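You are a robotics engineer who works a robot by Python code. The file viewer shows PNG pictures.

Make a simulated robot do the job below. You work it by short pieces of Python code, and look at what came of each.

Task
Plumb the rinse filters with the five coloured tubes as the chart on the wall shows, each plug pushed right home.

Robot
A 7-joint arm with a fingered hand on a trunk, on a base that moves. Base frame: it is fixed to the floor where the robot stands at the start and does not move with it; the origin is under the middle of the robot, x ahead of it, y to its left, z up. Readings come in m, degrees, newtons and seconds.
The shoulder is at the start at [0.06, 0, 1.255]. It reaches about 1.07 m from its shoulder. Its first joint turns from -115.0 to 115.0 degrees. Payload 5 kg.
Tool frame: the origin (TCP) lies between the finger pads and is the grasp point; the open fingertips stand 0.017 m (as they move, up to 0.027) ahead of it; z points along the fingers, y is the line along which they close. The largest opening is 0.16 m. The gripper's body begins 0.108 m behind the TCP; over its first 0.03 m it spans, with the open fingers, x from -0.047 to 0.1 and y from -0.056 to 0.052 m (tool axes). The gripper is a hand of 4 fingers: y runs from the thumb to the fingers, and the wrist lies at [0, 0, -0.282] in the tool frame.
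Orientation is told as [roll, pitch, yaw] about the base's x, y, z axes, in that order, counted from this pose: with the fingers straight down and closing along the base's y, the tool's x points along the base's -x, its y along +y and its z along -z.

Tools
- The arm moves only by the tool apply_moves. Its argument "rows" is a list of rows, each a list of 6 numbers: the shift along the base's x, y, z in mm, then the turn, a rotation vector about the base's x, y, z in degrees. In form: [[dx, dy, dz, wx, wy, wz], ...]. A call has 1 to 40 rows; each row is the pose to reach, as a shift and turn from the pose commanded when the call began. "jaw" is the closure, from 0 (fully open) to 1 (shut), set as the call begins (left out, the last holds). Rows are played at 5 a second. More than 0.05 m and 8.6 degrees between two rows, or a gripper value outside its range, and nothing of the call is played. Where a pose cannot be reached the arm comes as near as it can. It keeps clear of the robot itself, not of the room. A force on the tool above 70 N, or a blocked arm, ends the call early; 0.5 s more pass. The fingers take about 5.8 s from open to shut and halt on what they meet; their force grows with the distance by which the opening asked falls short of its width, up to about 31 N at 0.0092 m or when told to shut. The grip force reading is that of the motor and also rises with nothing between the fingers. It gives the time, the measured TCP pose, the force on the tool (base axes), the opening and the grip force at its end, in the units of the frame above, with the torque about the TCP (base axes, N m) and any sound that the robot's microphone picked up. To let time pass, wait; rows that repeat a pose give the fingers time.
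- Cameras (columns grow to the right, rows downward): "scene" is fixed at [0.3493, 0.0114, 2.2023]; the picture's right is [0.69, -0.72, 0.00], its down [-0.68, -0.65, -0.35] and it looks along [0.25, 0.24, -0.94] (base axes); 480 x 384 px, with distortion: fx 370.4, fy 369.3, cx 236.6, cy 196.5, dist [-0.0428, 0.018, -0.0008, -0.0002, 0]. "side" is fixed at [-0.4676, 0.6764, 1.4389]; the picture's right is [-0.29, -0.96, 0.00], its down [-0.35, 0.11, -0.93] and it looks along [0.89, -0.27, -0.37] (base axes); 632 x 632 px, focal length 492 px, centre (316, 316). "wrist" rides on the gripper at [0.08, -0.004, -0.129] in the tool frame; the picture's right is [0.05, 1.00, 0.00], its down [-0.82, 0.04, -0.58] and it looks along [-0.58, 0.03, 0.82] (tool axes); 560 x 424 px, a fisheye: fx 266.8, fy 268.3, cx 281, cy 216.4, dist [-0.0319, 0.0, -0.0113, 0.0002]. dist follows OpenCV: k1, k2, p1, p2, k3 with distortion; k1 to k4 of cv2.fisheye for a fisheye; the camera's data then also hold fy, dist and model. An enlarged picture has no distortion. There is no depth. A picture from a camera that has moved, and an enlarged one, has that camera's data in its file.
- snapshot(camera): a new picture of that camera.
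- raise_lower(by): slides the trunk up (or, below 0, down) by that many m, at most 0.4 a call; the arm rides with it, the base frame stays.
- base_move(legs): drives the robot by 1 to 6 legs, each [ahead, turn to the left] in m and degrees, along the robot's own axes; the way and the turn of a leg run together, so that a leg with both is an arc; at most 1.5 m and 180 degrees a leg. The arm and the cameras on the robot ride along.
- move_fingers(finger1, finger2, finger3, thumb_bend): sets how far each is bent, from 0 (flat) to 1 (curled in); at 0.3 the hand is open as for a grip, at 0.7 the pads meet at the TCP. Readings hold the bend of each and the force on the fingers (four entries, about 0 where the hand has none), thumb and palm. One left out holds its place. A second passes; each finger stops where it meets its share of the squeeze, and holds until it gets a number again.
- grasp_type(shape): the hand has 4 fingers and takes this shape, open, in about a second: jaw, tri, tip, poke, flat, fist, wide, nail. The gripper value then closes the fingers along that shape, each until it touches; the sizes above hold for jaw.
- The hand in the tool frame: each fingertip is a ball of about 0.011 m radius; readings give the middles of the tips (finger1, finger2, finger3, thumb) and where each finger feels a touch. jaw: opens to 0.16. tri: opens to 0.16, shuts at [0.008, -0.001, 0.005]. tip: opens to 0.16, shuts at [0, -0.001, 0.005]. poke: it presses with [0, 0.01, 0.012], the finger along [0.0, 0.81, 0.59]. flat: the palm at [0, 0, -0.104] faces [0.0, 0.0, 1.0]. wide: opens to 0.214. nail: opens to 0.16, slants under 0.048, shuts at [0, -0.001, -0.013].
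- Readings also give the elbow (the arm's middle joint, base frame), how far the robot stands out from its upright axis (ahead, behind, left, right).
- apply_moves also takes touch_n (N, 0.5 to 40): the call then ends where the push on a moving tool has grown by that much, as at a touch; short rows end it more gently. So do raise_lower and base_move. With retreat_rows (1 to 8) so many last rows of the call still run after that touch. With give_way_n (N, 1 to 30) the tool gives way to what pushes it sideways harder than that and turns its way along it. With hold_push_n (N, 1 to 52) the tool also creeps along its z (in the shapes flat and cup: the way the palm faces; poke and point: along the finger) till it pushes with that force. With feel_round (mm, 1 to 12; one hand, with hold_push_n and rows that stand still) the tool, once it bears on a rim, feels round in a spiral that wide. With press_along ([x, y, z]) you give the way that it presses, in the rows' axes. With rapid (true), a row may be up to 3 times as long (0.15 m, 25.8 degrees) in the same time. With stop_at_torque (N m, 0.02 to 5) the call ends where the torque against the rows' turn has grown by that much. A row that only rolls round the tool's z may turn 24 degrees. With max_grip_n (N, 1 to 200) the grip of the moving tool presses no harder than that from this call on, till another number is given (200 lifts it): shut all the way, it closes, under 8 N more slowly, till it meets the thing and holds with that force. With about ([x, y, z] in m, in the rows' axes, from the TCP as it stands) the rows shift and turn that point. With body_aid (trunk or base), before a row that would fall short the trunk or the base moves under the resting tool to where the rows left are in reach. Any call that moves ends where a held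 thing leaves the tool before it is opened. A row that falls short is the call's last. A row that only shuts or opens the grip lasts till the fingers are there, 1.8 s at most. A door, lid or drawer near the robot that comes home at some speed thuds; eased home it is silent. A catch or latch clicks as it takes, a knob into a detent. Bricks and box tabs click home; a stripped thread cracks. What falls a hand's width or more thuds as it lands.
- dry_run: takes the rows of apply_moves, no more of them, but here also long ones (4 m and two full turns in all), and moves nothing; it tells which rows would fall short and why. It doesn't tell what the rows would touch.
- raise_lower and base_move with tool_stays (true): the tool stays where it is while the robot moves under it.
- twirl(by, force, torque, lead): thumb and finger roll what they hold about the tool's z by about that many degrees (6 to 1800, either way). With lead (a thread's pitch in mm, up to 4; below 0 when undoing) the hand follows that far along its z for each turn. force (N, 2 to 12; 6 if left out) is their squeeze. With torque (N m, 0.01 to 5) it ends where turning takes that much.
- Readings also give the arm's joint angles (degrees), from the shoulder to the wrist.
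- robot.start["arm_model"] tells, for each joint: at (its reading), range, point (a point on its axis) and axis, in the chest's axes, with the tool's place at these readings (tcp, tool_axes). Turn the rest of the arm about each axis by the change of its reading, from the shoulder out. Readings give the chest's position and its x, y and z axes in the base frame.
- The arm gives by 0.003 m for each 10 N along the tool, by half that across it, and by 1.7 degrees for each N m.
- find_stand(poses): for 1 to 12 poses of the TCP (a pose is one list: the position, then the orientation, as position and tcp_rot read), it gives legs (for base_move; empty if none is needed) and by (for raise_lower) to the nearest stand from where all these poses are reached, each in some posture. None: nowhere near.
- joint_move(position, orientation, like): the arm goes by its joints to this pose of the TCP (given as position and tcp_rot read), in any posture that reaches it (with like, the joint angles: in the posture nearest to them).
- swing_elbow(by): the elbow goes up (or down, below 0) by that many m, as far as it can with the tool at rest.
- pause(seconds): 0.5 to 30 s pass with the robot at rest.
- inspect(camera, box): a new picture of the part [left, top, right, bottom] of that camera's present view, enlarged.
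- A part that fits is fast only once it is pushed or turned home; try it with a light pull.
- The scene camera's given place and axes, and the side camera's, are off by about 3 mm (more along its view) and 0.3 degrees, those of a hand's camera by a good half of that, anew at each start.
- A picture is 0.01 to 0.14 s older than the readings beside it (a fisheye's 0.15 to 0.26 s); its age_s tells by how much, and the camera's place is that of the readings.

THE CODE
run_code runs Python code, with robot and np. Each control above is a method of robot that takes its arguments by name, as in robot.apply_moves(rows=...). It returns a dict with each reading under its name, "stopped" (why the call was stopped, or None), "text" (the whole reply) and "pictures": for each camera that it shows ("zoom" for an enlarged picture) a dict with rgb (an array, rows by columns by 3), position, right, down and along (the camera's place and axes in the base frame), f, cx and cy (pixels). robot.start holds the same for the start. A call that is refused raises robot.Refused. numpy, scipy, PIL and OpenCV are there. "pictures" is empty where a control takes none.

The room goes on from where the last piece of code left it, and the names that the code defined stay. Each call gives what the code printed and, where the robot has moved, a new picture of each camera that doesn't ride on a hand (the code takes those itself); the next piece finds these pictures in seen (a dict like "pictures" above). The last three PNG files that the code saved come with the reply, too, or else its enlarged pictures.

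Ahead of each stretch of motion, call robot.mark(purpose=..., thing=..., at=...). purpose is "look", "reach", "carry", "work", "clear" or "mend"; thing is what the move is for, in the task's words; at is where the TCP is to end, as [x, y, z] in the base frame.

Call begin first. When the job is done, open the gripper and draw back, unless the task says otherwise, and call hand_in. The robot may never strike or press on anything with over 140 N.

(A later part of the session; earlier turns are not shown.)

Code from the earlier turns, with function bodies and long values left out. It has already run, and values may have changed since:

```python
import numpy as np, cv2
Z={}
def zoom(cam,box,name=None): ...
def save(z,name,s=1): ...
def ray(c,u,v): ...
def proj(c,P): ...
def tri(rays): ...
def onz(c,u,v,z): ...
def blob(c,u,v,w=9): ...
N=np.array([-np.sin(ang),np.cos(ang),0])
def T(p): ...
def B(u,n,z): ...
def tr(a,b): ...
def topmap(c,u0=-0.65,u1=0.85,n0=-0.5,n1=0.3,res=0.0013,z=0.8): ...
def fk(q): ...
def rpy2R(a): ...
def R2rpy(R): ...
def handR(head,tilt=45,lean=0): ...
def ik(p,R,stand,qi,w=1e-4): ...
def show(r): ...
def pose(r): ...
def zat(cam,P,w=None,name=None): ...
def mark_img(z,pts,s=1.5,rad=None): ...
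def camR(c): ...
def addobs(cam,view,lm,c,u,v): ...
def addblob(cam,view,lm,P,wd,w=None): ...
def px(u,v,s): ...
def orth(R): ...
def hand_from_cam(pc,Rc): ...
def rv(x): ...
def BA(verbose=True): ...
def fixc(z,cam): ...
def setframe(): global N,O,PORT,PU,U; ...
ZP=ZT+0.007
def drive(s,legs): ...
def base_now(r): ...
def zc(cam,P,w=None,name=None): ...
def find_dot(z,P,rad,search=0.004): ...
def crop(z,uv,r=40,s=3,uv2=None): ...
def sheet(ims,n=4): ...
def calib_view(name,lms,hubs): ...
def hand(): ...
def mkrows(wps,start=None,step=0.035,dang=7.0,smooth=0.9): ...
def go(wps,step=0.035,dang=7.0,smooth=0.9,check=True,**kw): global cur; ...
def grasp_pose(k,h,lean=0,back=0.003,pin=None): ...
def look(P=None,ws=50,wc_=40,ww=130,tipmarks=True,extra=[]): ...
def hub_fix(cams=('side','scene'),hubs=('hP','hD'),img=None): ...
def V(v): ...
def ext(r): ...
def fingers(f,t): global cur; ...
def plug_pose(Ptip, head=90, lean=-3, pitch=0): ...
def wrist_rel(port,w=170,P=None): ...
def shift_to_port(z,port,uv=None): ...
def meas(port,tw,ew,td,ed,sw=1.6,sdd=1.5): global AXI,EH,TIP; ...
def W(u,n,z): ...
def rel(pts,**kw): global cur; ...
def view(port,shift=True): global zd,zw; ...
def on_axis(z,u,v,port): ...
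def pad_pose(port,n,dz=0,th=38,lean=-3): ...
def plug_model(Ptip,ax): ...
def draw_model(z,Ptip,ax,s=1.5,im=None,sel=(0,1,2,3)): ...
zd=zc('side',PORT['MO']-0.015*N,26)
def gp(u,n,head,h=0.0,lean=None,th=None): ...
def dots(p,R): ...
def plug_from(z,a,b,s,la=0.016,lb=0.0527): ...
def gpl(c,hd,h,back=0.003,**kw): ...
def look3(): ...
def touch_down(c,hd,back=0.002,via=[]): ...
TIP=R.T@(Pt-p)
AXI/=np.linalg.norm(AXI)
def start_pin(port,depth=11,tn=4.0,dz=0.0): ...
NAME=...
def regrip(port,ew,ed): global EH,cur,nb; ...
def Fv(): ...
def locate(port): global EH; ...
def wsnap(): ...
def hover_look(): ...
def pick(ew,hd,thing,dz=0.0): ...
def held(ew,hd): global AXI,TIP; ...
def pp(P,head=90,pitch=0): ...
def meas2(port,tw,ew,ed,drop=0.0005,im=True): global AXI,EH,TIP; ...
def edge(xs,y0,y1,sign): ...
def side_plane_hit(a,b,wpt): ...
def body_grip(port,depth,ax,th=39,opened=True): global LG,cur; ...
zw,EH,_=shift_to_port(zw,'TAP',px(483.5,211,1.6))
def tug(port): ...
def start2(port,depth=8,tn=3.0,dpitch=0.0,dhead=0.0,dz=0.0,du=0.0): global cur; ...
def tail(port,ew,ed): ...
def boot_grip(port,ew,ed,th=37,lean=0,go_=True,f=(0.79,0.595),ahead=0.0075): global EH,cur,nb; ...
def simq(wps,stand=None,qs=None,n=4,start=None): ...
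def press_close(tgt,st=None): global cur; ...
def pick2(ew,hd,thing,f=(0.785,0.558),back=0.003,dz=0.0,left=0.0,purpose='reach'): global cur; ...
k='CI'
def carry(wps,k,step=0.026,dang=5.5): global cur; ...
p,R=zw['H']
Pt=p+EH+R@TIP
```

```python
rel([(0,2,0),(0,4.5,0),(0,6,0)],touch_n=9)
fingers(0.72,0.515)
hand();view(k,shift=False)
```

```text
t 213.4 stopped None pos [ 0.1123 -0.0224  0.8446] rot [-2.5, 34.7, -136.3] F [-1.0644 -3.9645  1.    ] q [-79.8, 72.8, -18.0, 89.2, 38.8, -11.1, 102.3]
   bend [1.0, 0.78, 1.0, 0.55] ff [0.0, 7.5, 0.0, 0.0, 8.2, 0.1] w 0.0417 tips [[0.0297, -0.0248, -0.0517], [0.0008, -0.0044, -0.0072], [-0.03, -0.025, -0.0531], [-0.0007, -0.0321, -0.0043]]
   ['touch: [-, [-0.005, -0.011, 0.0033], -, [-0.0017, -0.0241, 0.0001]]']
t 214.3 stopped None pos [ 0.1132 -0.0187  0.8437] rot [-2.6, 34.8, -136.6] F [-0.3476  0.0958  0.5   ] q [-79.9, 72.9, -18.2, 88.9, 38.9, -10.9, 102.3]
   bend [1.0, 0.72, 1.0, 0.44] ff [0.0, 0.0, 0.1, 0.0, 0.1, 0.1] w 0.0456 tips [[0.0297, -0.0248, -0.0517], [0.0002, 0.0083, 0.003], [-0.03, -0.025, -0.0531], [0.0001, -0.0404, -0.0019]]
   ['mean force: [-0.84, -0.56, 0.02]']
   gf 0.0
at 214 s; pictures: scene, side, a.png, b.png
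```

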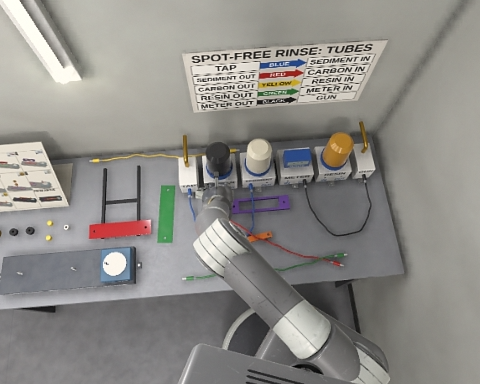

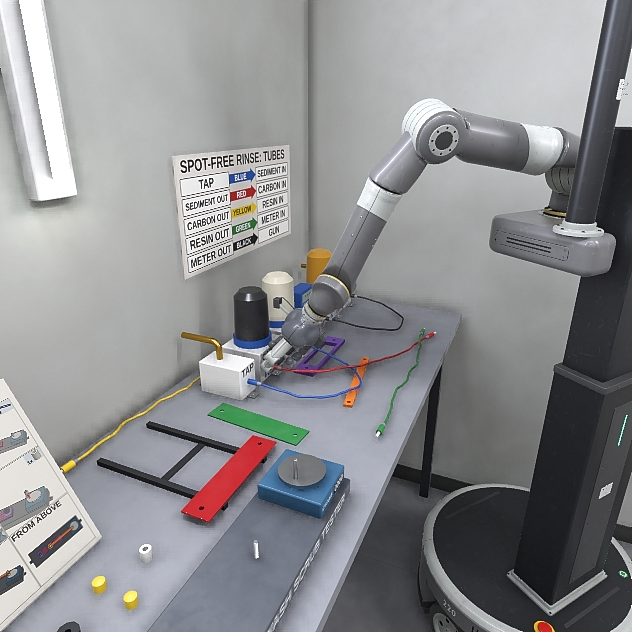

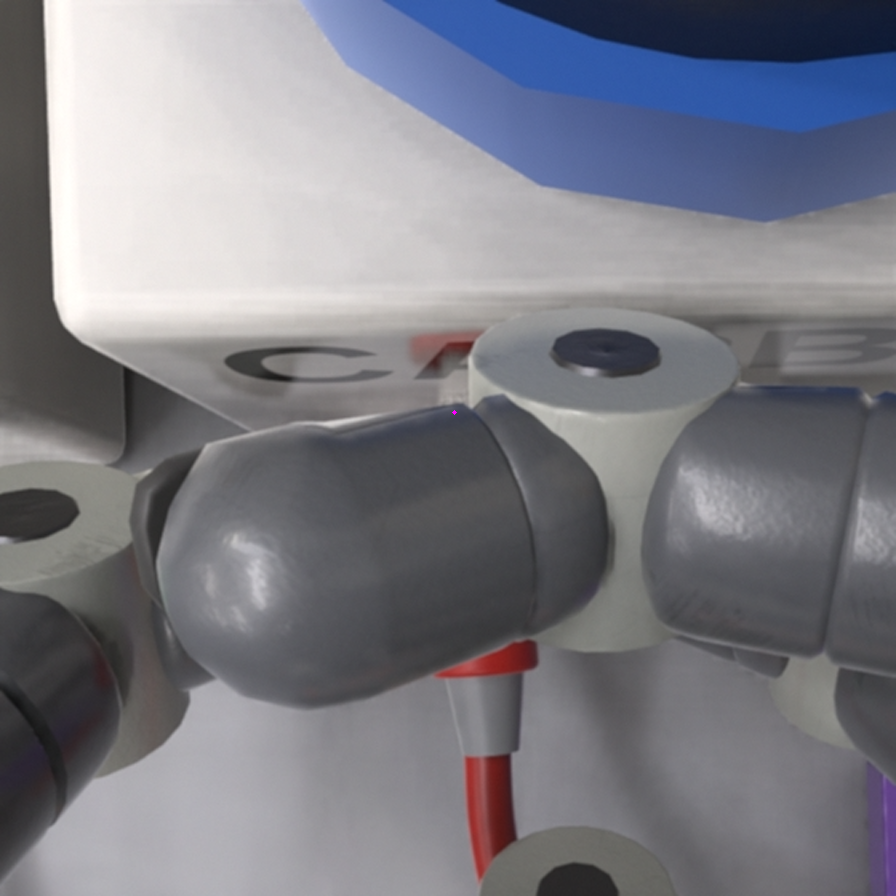

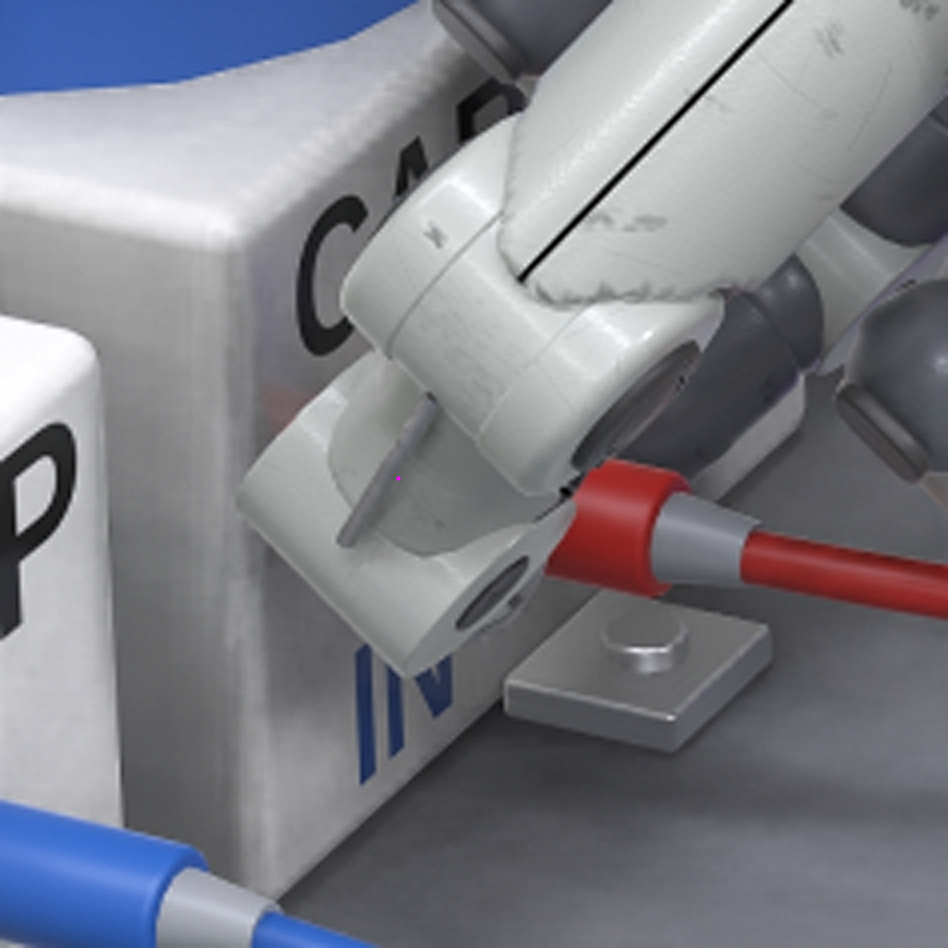

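```python
PAD=np.array([0,-0.015,-0.005])
tail(k,(490,753),(751,558))
boot_grip(k,(490,753),(751,558),th=35,f=(0.83,0.57),ahead=0.004)
hand();view(k,shift=False)
```

```text
side only: depth 8.480876085957057 sag -0.40453107559168533 pitch 0.5325993500468743
tri [  0.9985 -42.4969  -1.1427] 0.0004233055894969832 in hand [-0.0242 -0.015  -0.0097] was [-0.0217 -0.0152 -0.0091]
depth 8.482756281507152 sag -0.40453107559168533 hand err [-3.082 -0.691  0.   ] old [-2.1598  0.8215  0.4904]
t 215.5 stopped None pos [ 0.1109 -0.0366  0.8361] rot [-0.3, 34.8, -131.2] F [ 0.4535  0.3928 -0.7   ] q [-79.4, 72.7, -16.2, 91.0, 36.5, -14.0, 101.1]
   bend [1.0, 0.72, 1.0, 0.44] ff [0.0, 0.0, 0.0, 0.1, 0.1, 0.1] w 0.0451 tips [[0.0297, -0.0248, -0.0517], [0.0002, 0.0083, 0.003], [-0.03, -0.025, -0.0531], [0.0002, -0.039, -0.0023]]
t 216.6 stopped None pos [ 0.1106 -0.0364  0.8364] rot [-0.3, 34.7, -131.2] F [0.3577 0.0452 0.1   ] q [-79.3, 72.7, -16.2, 91.0, 36.4, -13.9, 101.0]
   bend [1.0, 0.76, 1.0, 0.56] ff [0.1, 7.2, 0.0, 0.1, 7.2, 0.0] w 0.0434 tips [[0.0297, -0.0248, -0.0517], [0.0, -0.0036, -0.0031], [-0.03, -0.025, -0.0531], [0.0006, -0.0331, -0.0031]]
   ['mean force: [0.15, -0.12, 0.02]', 'touch: [-, [0.0047, -0.0101, -0.0015], -, [0.0038, -0.0231, -0.0013]]']
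   gf 7.0
at 217 s; pictures: scene, side, a.png, b.png
```

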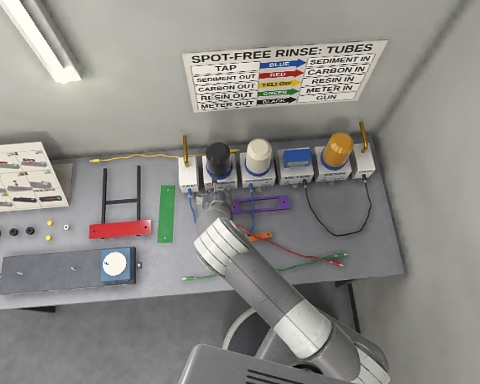

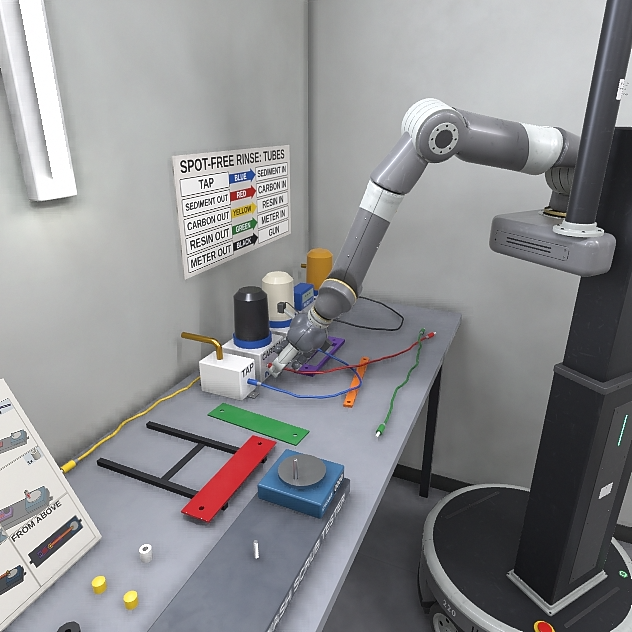

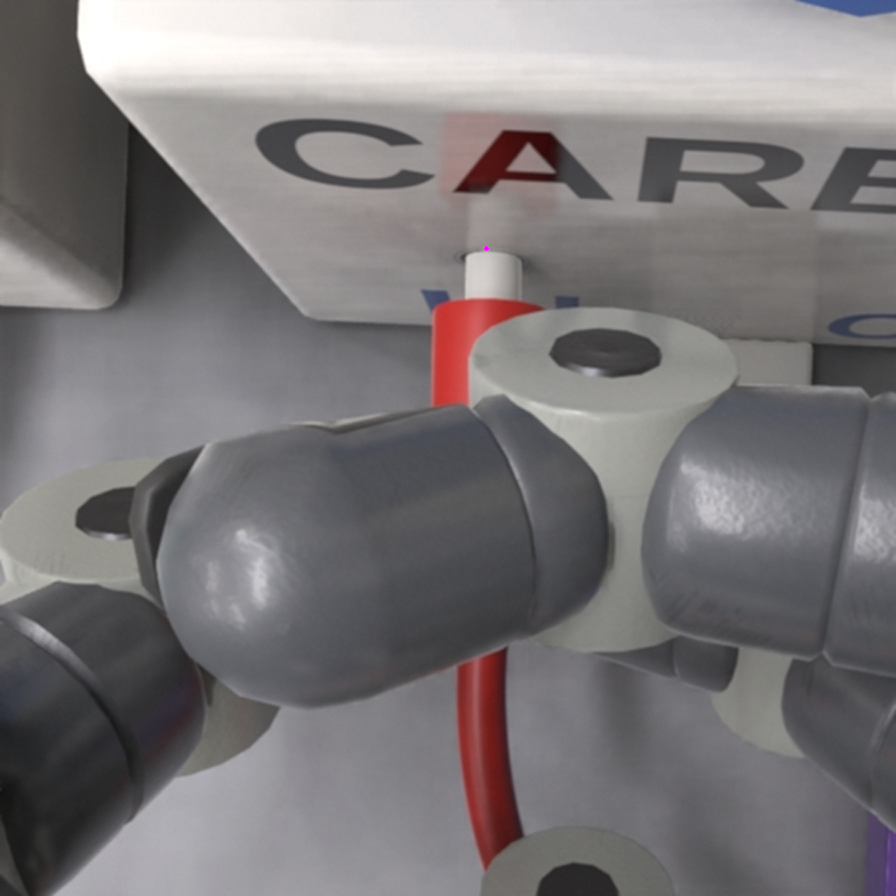

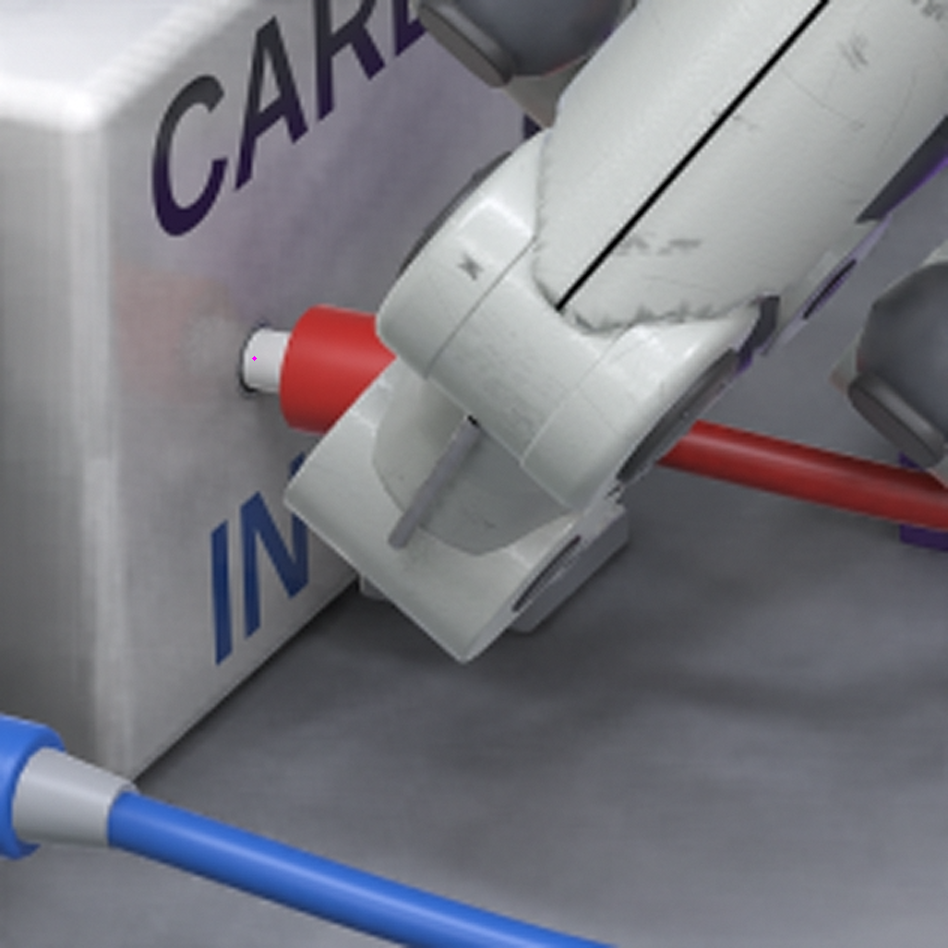

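```python
fingers(0.85,0.583)
hand();view(k,shift=False)
```

```text
t 217.5 stopped None pos [ 0.1077 -0.0367  0.8372] rot [-0.3, 34.7, -130.8] F [-3.1796 -1.8277  1.1   ] q [-79.5, 72.6, -16.2, 91.0, 36.4, -13.9, 101.0]
   bend [1.0, 0.75, 1.0, 0.6] ff [0.0, 12.1, 0.0, 0.1, 16.8, 0.0] w 0.0435 tips [[0.0297, -0.0248, -0.0517], [0.0001, 0.0008, -0.0022], [-0.0294, -0.0257, -0.0517], [-0.0002, -0.0277, -0.0032]]
   ['mean force: [-1.77, 0.23, 0.04]', 'touch: [-, [0.0043, -0.0049, -0.0014], -, [0.0035, -0.0181, -0.0019]]']
   gf 14.4
at 218 s; pictures: scene, side, a.png, b.png
```

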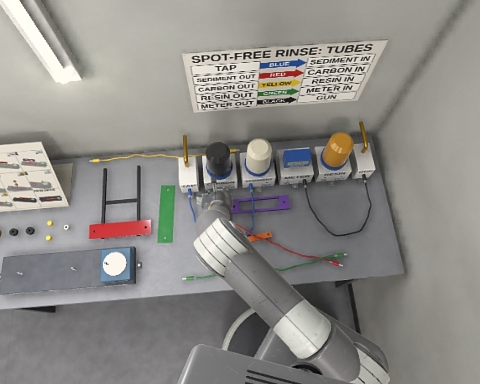

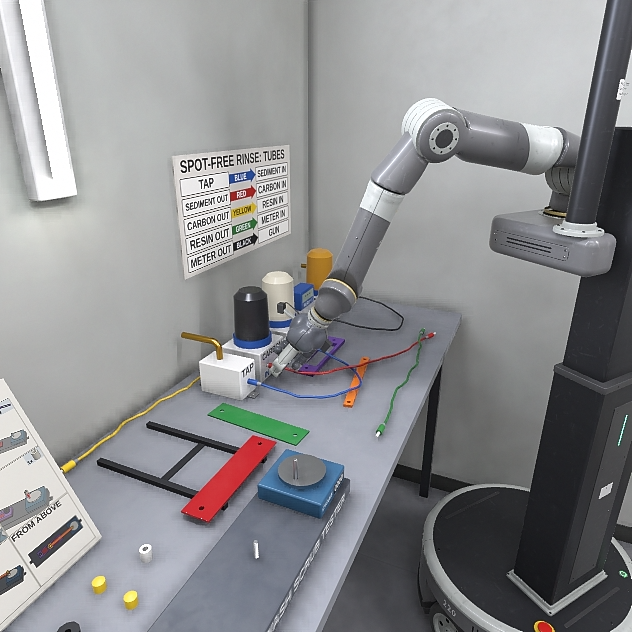

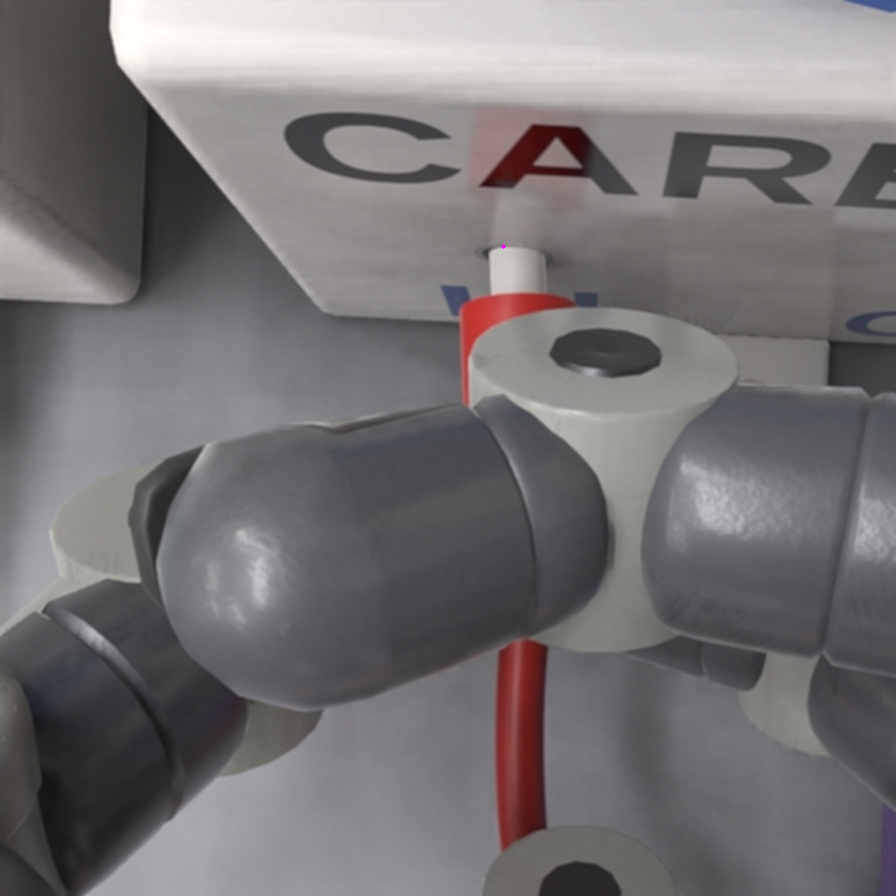

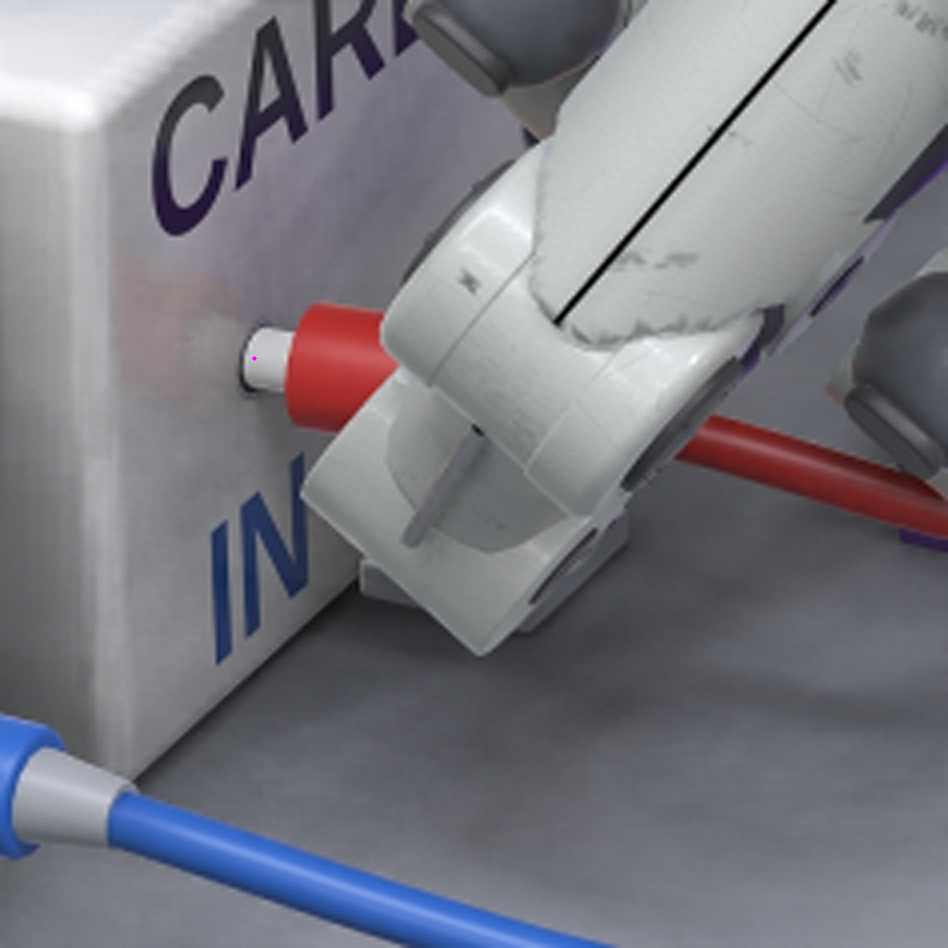

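```python
def push_home(du,tot,dz=0.8):
    rel([(du*0.7,1,dz*0.3)]+[(du,s,dz*(0.4+0.6*s/tot)) for s in np.linspace(4,tot,5)],touch_n=36)
    hand();hand();view(k,shift=False);save(draw_model(zd,PORT[k]+0.016*N,N,sel=(1,2,3)),'b')
push_home(-4.5,20.5)
```

```text
t 219.2 stopped None pos [ 0.1082 -0.0267  0.8333] rot [0.2, 34.5, -130.4] F [  3.8881 -17.9313   0.5   ] q [-79.5, 74.0, -17.3, 88.3, 36.6, -11.5, 99.7]
   bend [1.0, 0.77, 1.0, 0.43] ff [0.0, 21.9, 0.0, 0.0, 13.6, 0.0] w 0.0412 tips [[0.0297, -0.0248, -0.0517], [0.0004, -0.0024, -0.0051], [-0.0294, -0.0262, -0.0535], [0.0001, -0.0314, -0.0062]]
   ['touch: [-, [0.0026, -0.0086, -0.0055], -, [0.0027, -0.0222, -0.0034]]', 'heard: snap']
at 219 s; pictures: scene, side, a.png, b.png
```

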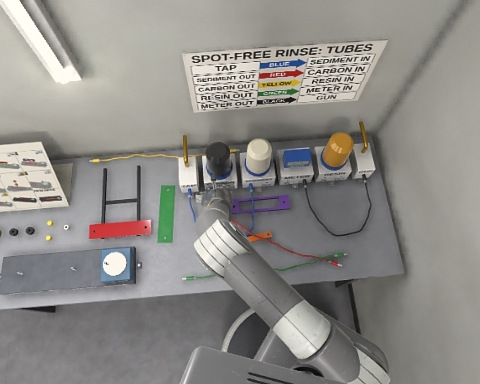

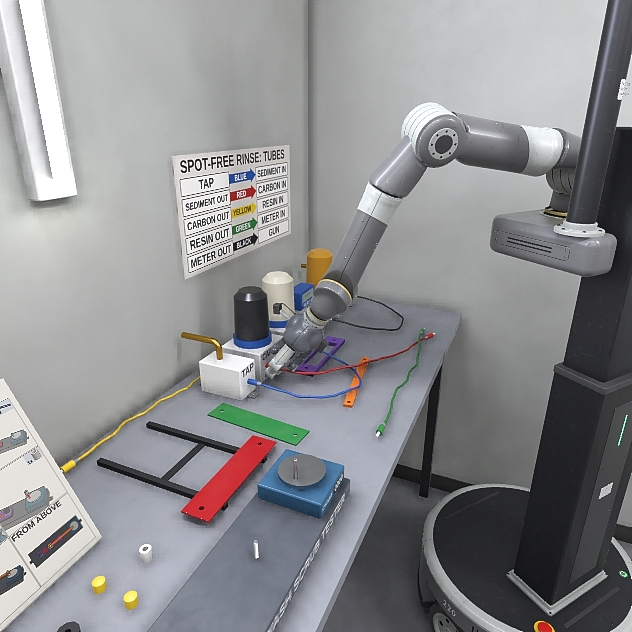

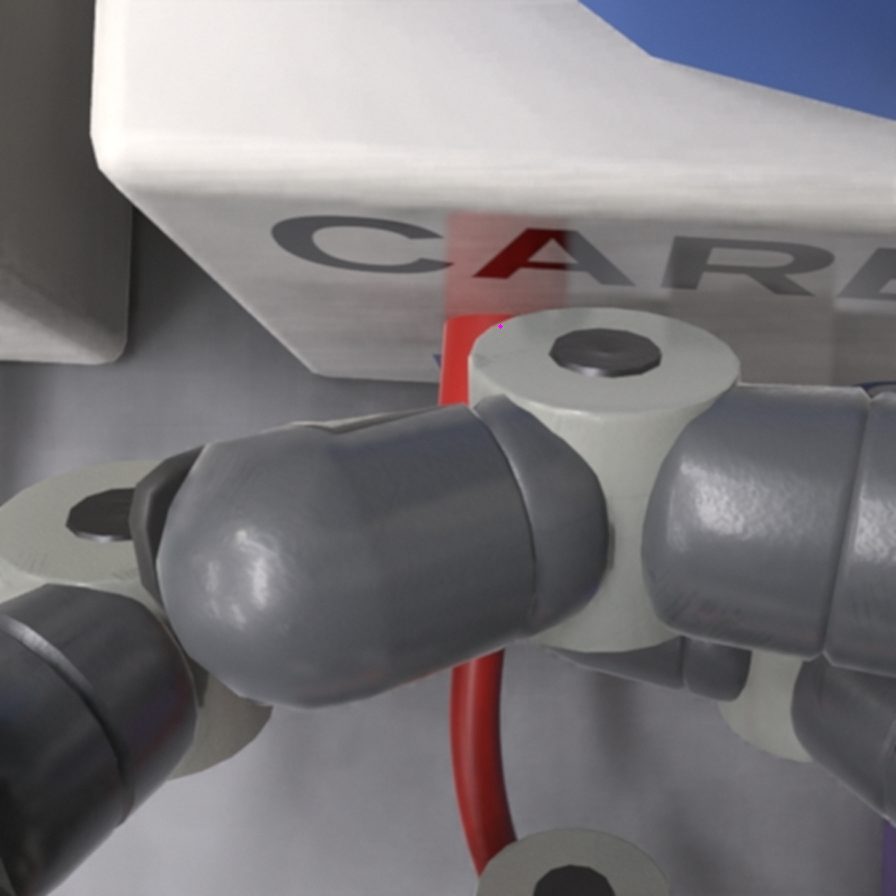

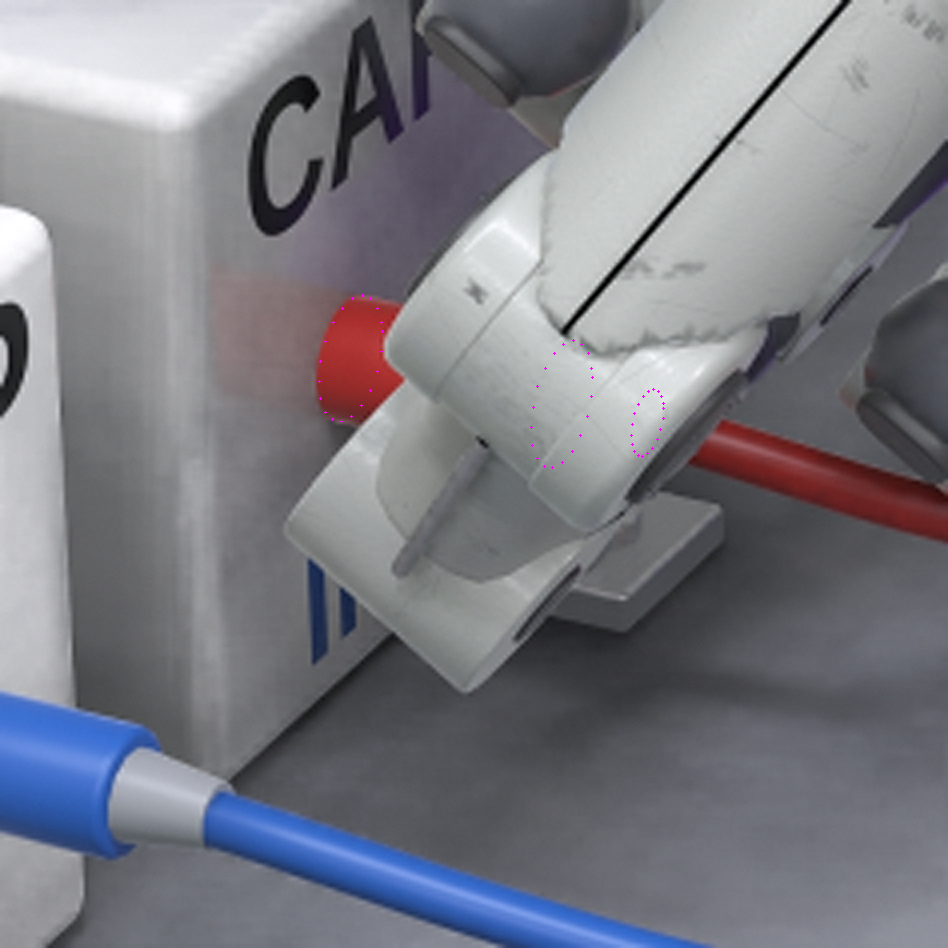

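```python
def tug2(port,f=(0.745,0.485)):
    F=Fv();s=-F[1]*0.55+5.5;du=F[0]*0.6
    rel([(du*0.5,-s*0.45,-0.3),(du*0.8,-s*0.8,-0.5),(du,-s,-0.6)])
    hand();save(draw_model(zc('side',PORT[port]-0.012*N,26),PORT[port]+0.016*N,N,sel=(1,2,3)),'a')
    p,R=hand();robot.mark(purpose='clear',thing='tube plug in '+NAME[port],at=(p+W(0.003,-0.01,0.036)).tolist())
    fingers(*f)
tug2(k)
z=zc('scene',B(0.53,-0.32,0.8),60,'s1');save(mark_img(z,[],2),'b')
z=zc('side',B(0.5,-0.32,0.8),50,'s2');save(mark_img(z,[],1.5),'c')
```

```text
t 220.0 stopped None pos [ 0.1075 -0.0301  0.8354] rot [0.0, 35.0, -130.8] F [-0.548   3.2295 -0.1   ] q [-79.9, 73.4, -16.9, 89.7, 37.2, -13.2, 100.3]
   bend [1.0, 0.76, 1.0, 0.57] ff [0.0, 8.4, 0.0, 0.0, 8.5, 0.0] w 0.0411 tips [[0.0297, -0.0248, -0.0517], [-0.0001, -0.0019, -0.004], [-0.0303, -0.0256, -0.0531], [-0.0002, -0.0292, -0.0047]]
   ['touch: [-, [0.0047, -0.0075, -0.0029], -, [0.0042, -0.0194, -0.0033]]']
t 221.0 stopped None pos [ 0.1065 -0.0319  0.836 ] rot [-0.2, 35.1, -131.0] F [ 0.65   0.166 -0.2  ] q [-79.8, 73.2, -16.7, 90.0, 37.2, -13.4, 100.4]
   bend [1.0, 0.74, 1.0, 0.43] ff [0.1, 0.0, 0.0, 0.1, 0.0, 0.0] w 0.0477 tips [[0.0297, -0.0248, -0.0517], [0.0003, 0.0035, 0.0008], [-0.0303, -0.0256, -0.0531], [0.0, -0.0462, -0.0009]]
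   ['mean force: [0.32, 0.66, 0.36]']
   gf 0.1
at 221 s; pictures: scene, side, a.png, b.png, c.png
```

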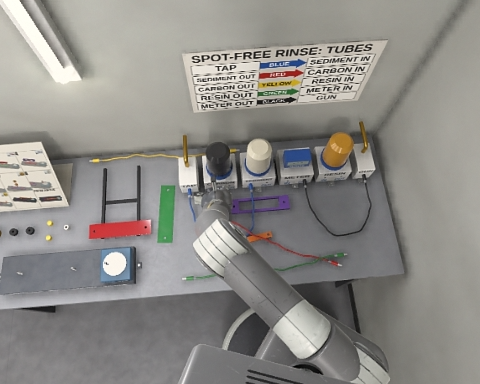

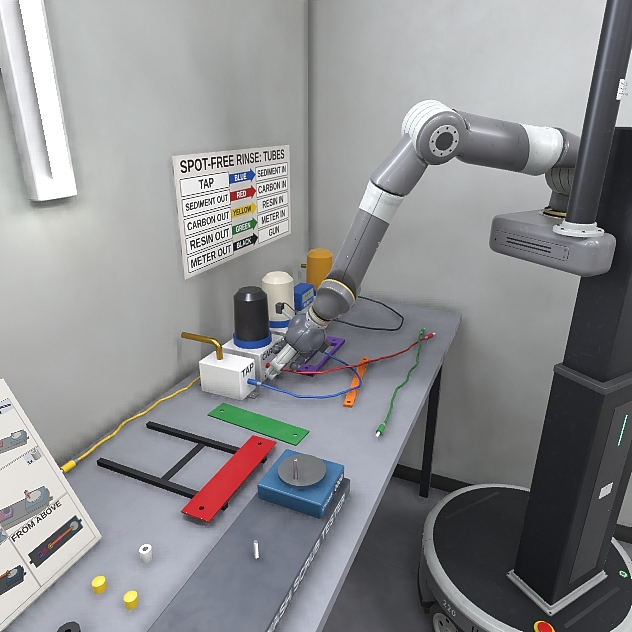

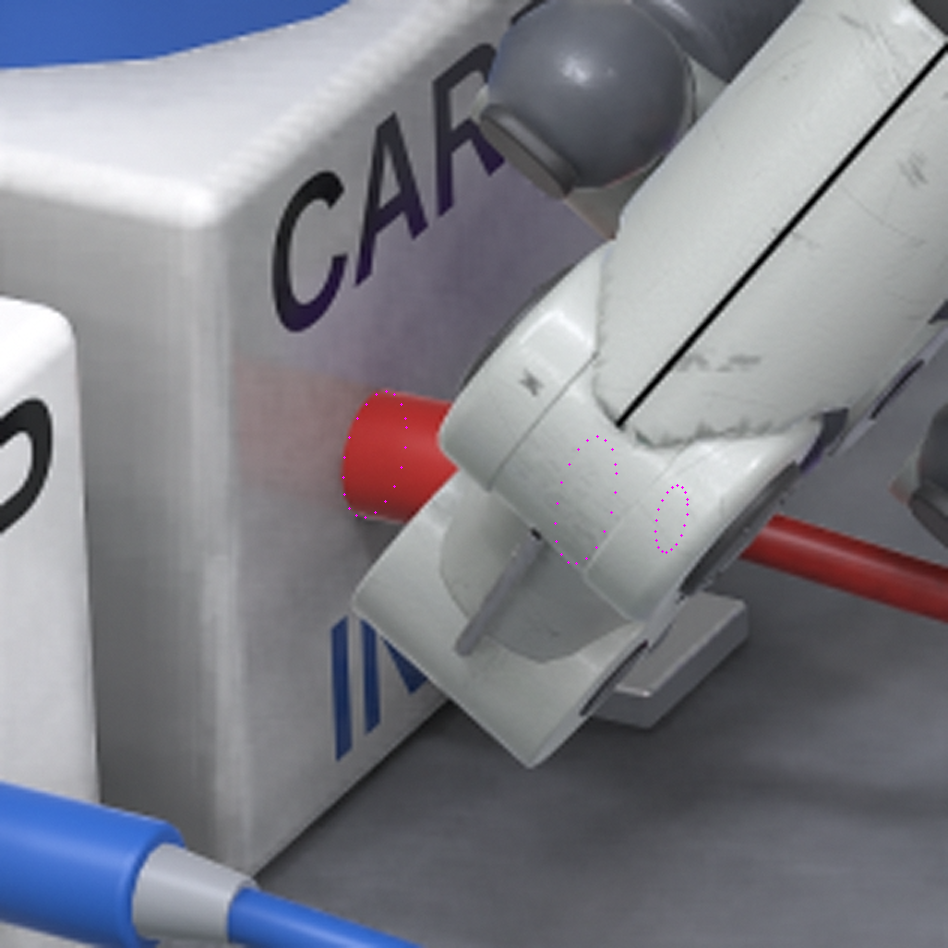

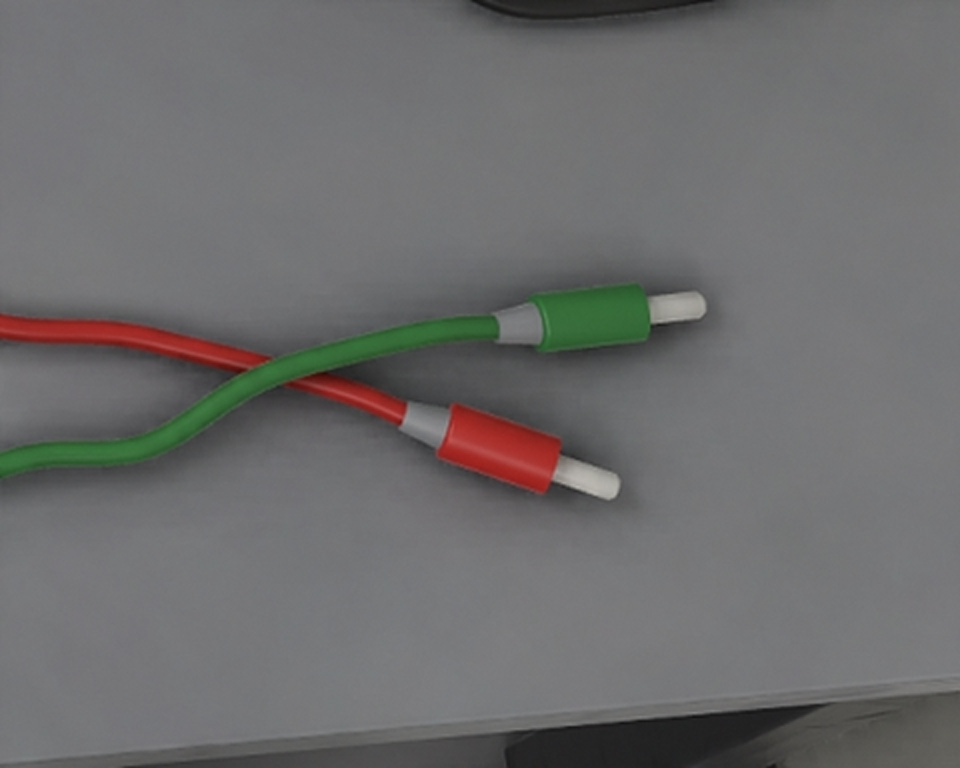

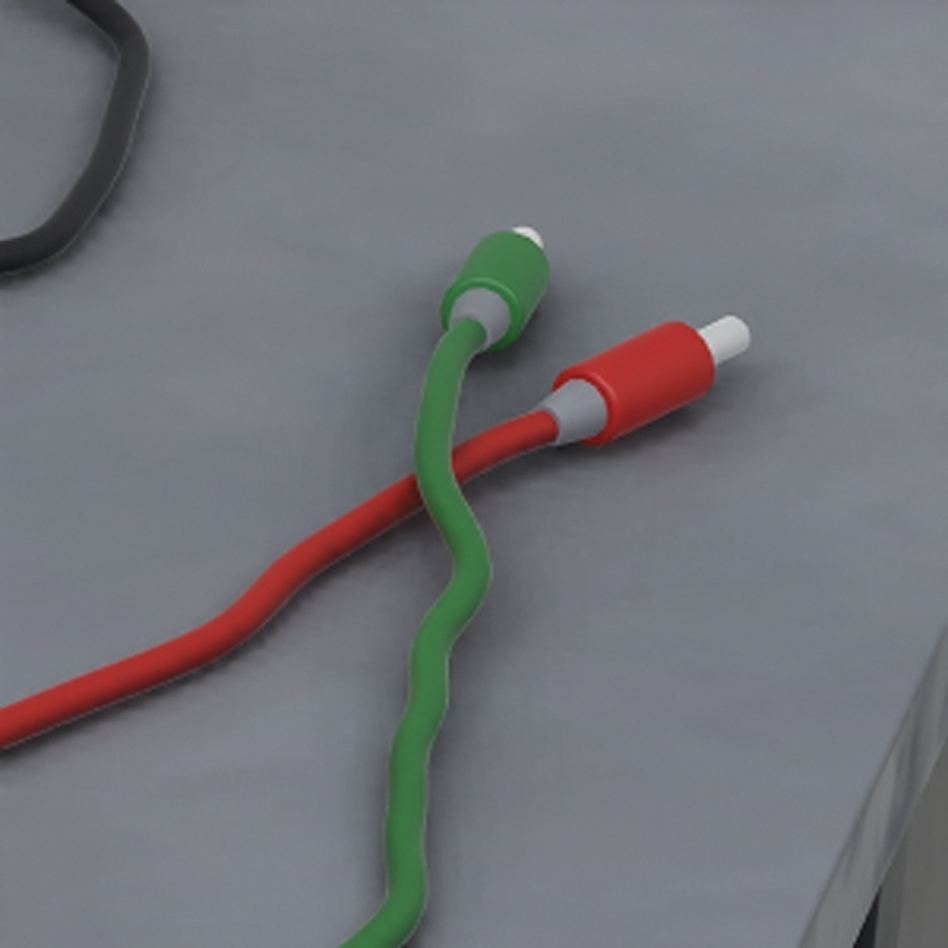

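```python
c,hd=plug_from(Z['s1'],(706,304),(497,328),2,0.0,0.0527)
cr,hr=plug_from(Z['s1'],(620,488),(404,415),2,0.0,0.0527)
p,R=hand()
wps=[(p+W(0.004,-0.008,0.036),R,2.2),gp(0.2,-0.16,62,0.09),gp(0.48,-0.30,10,0.07),gpl(c,hd,0.04),(*gpl(c,hd,0.018),1.5)]
robot.mark(purpose='reach',thing='green tube plug',at=gpl(c,hd,0)[0].tolist())
rows=go(wps,step=0.04,dang=7.5,smooth=0.7,check='only')
if robot.dry_run(rows=rows)['text'].startswith('every row'):
    go(wps,step=0.04,dang=7.5,smooth=0.7,check=False)
    hand();look3()
```

```text
centre [ 0.5556 -0.3088  0.8065] head 1.463412673664315 len err -0.0015623058171373091
centre [ 0.5285 -0.3378  0.8065] head -24.292407200854225 len err 0.00013919285881463378
dry: 19 every row is in reach
fingertips at the last pose, as now bent (base frame): [[0.823, -0.07, 0.889], [0.812, -0.094, 0.827], [0.786, -0.037, 0.855], [0.842, -0.055, 0.831]]
t 225.3 stopped None pos [ 0.5567 -0.328   0.8286] rot [-3.0, 35.9, 139.1] F [0.7154 0.0904 0.4   ] q [-59.2, 72.5, -20.9, 125.2, 63.8, -21.3, 142.9]
   bend [1.0, 0.74, 1.0, 0.43] ff [0.0, 0.0, 0.0, 0.0, 0.0, 0.0] w 0.047 tips [[0.0297, -0.0248, -0.0517], [0.0001, 0.0019, 0.001], [-0.0303, -0.0256, -0.0531], [-0.0002, -0.0447, -0.0018]]
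   ["joints allow a turn about the tool's z of: [40.0, -310.0]"]
at 225 s; pictures: scene, side, a.png, b.png, c.png
```

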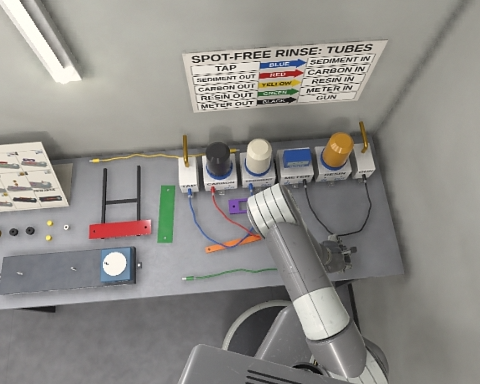

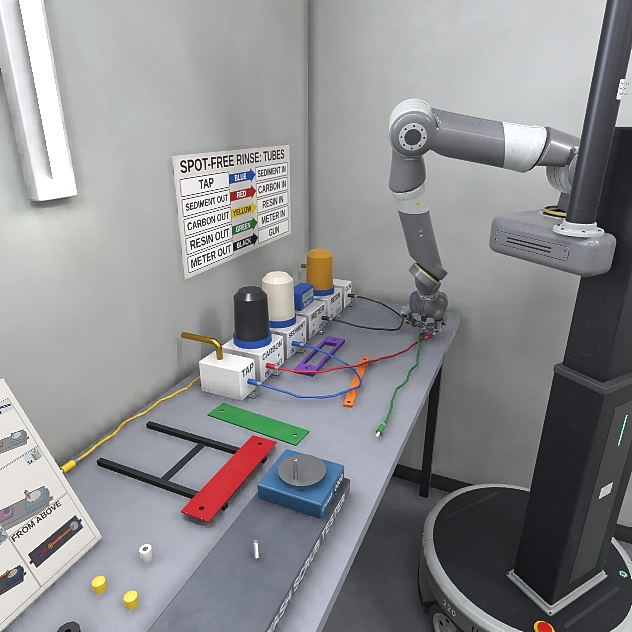

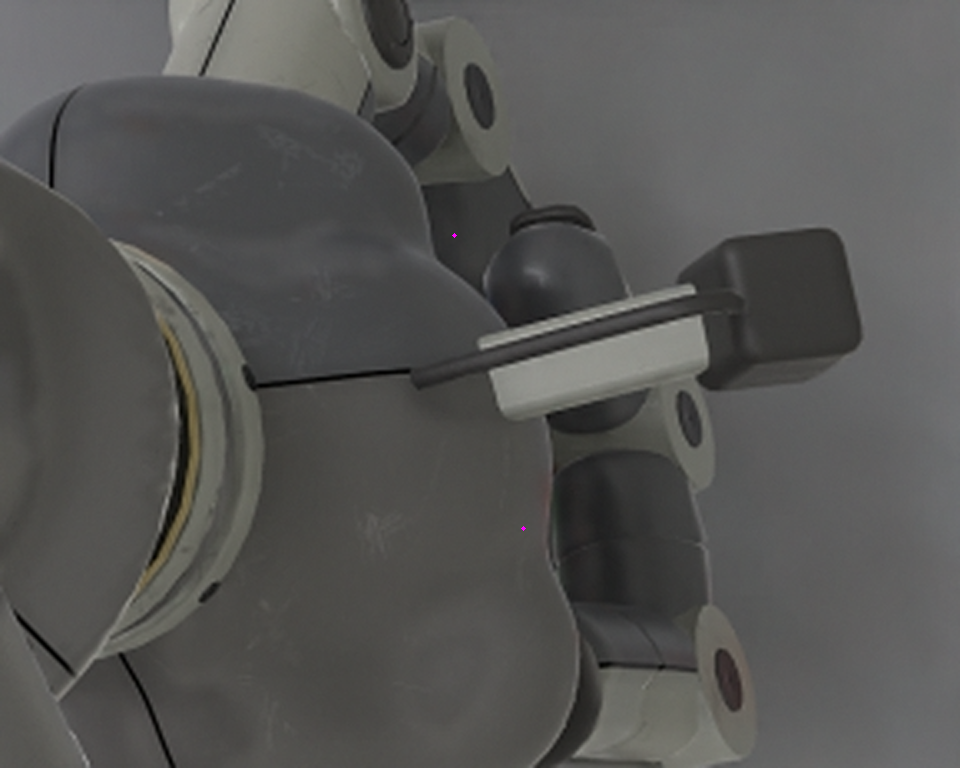

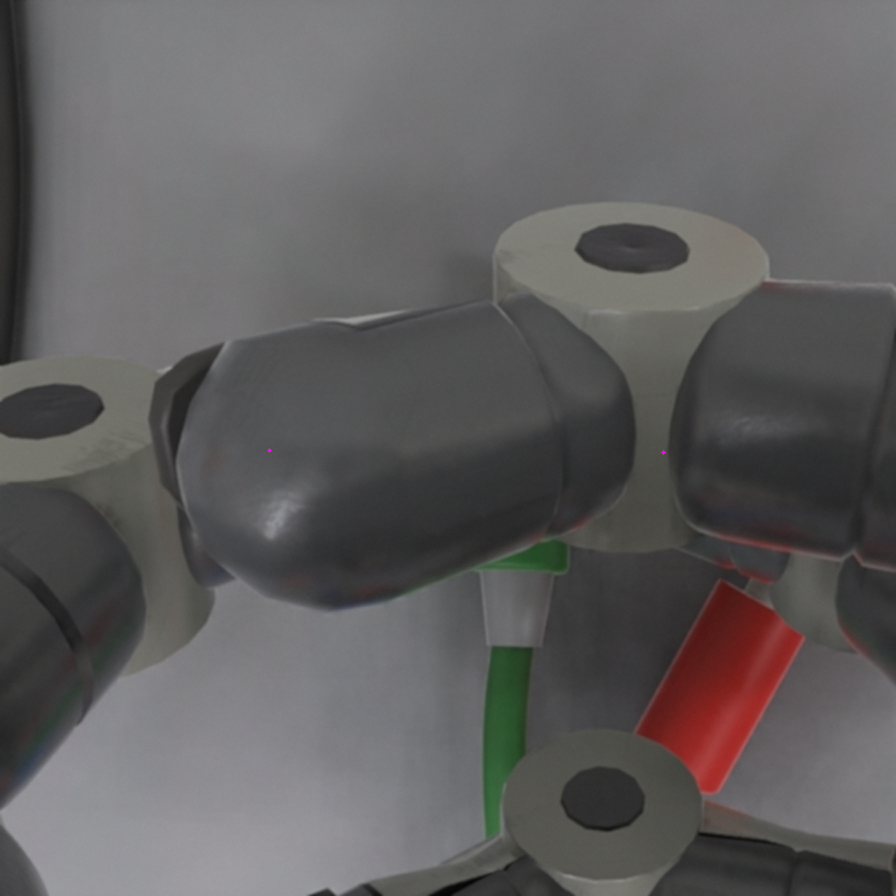

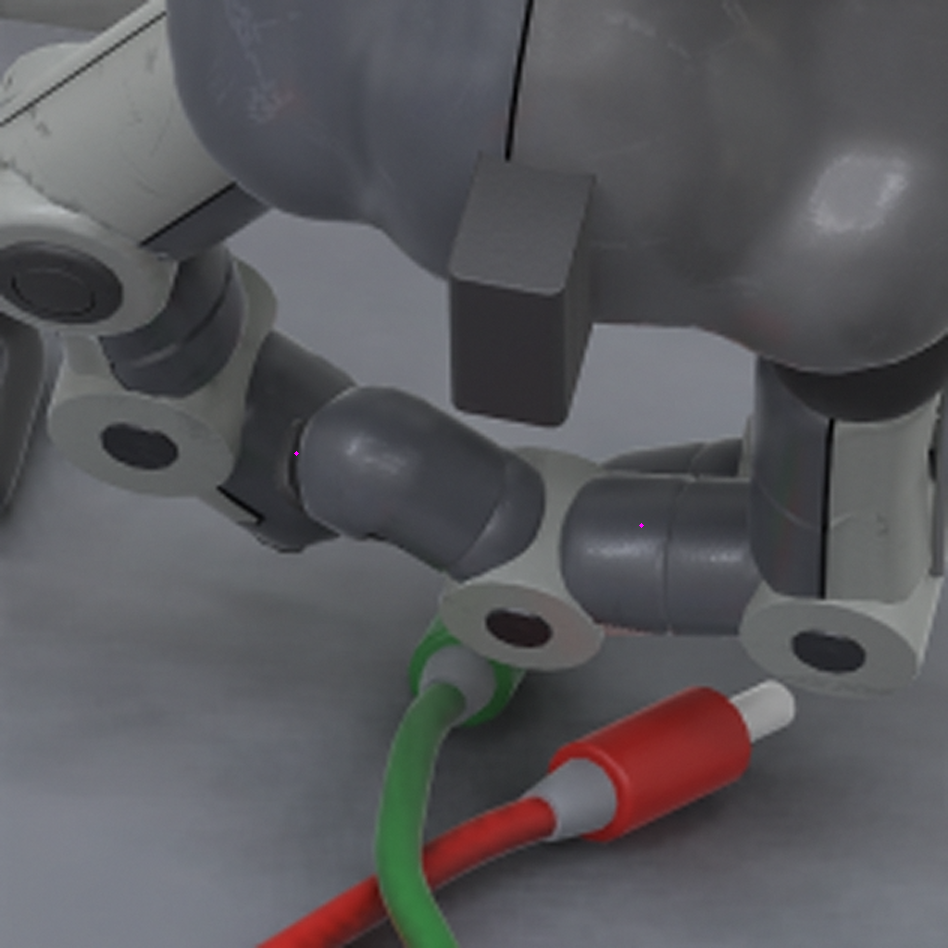

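```python
print('black',T(onz(Z['lw'],*px(5,250,1.6),0.803)))
e=T(onz(Z['lw'],*px(513,645,1.6),ZP));a=np.radians(hd);cw=e+0.0235*np.array([np.cos(a),np.sin(a),0]);print(c,cw,hd)
lf=np.array([-np.sin(a),np.cos(a),0]);fw=np.array([np.cos(a),np.sin(a),0])
cur=robot.apply_moves(rows=mkrows([gpl(cw+0.002*lf,hd+1,0.009),gpl(cw+0.015*lf-0.001*fw,hd+8,0.0075),gpl(cw+0.023*lf-0.002*fw,hd+13,0.0055),(*gpl(cw+0.024*lf-0.002*fw,hd+13,0.003),1.2)],Z['lw']['H'],step=0.006,dang=3.5,smooth=0.45),touch_n=12);show(cur);ext(cur)
hand();look3()
```

```text
black [ 0.581  -0.2341  0.803 ]
[ 0.5556 -0.3088  0.8065] [ 0.554  -0.31    0.8065] 1.463412673664315
t 227.4 stopped None pos [ 0.5567 -0.3062  0.8127] rot [-3.5, 35.6, 151.2] F [ 0.0702 -0.9975  3.    ] q [-53.2, 73.8, -16.5, 125.2, 52.1, -34.1, 147.6]
   bend [1.0, 0.74, 1.0, 0.43] ff [0.0, 0.3, 0.1, 0.0, 2.0, 0.0] w 0.047 tips [[0.0297, -0.0248, -0.0517], [0.0001, 0.0026, 0.0003], [-0.0303, -0.0256, -0.0531], [-0.0006, -0.0438, -0.0025]]
   ['touch: [-, [-0.005, -0.0052, 0.0076], -, [-0.0081, -0.0412, 0.0129]]']
at 228 s; pictures: scene, side, a.png, b.png, c.png
```

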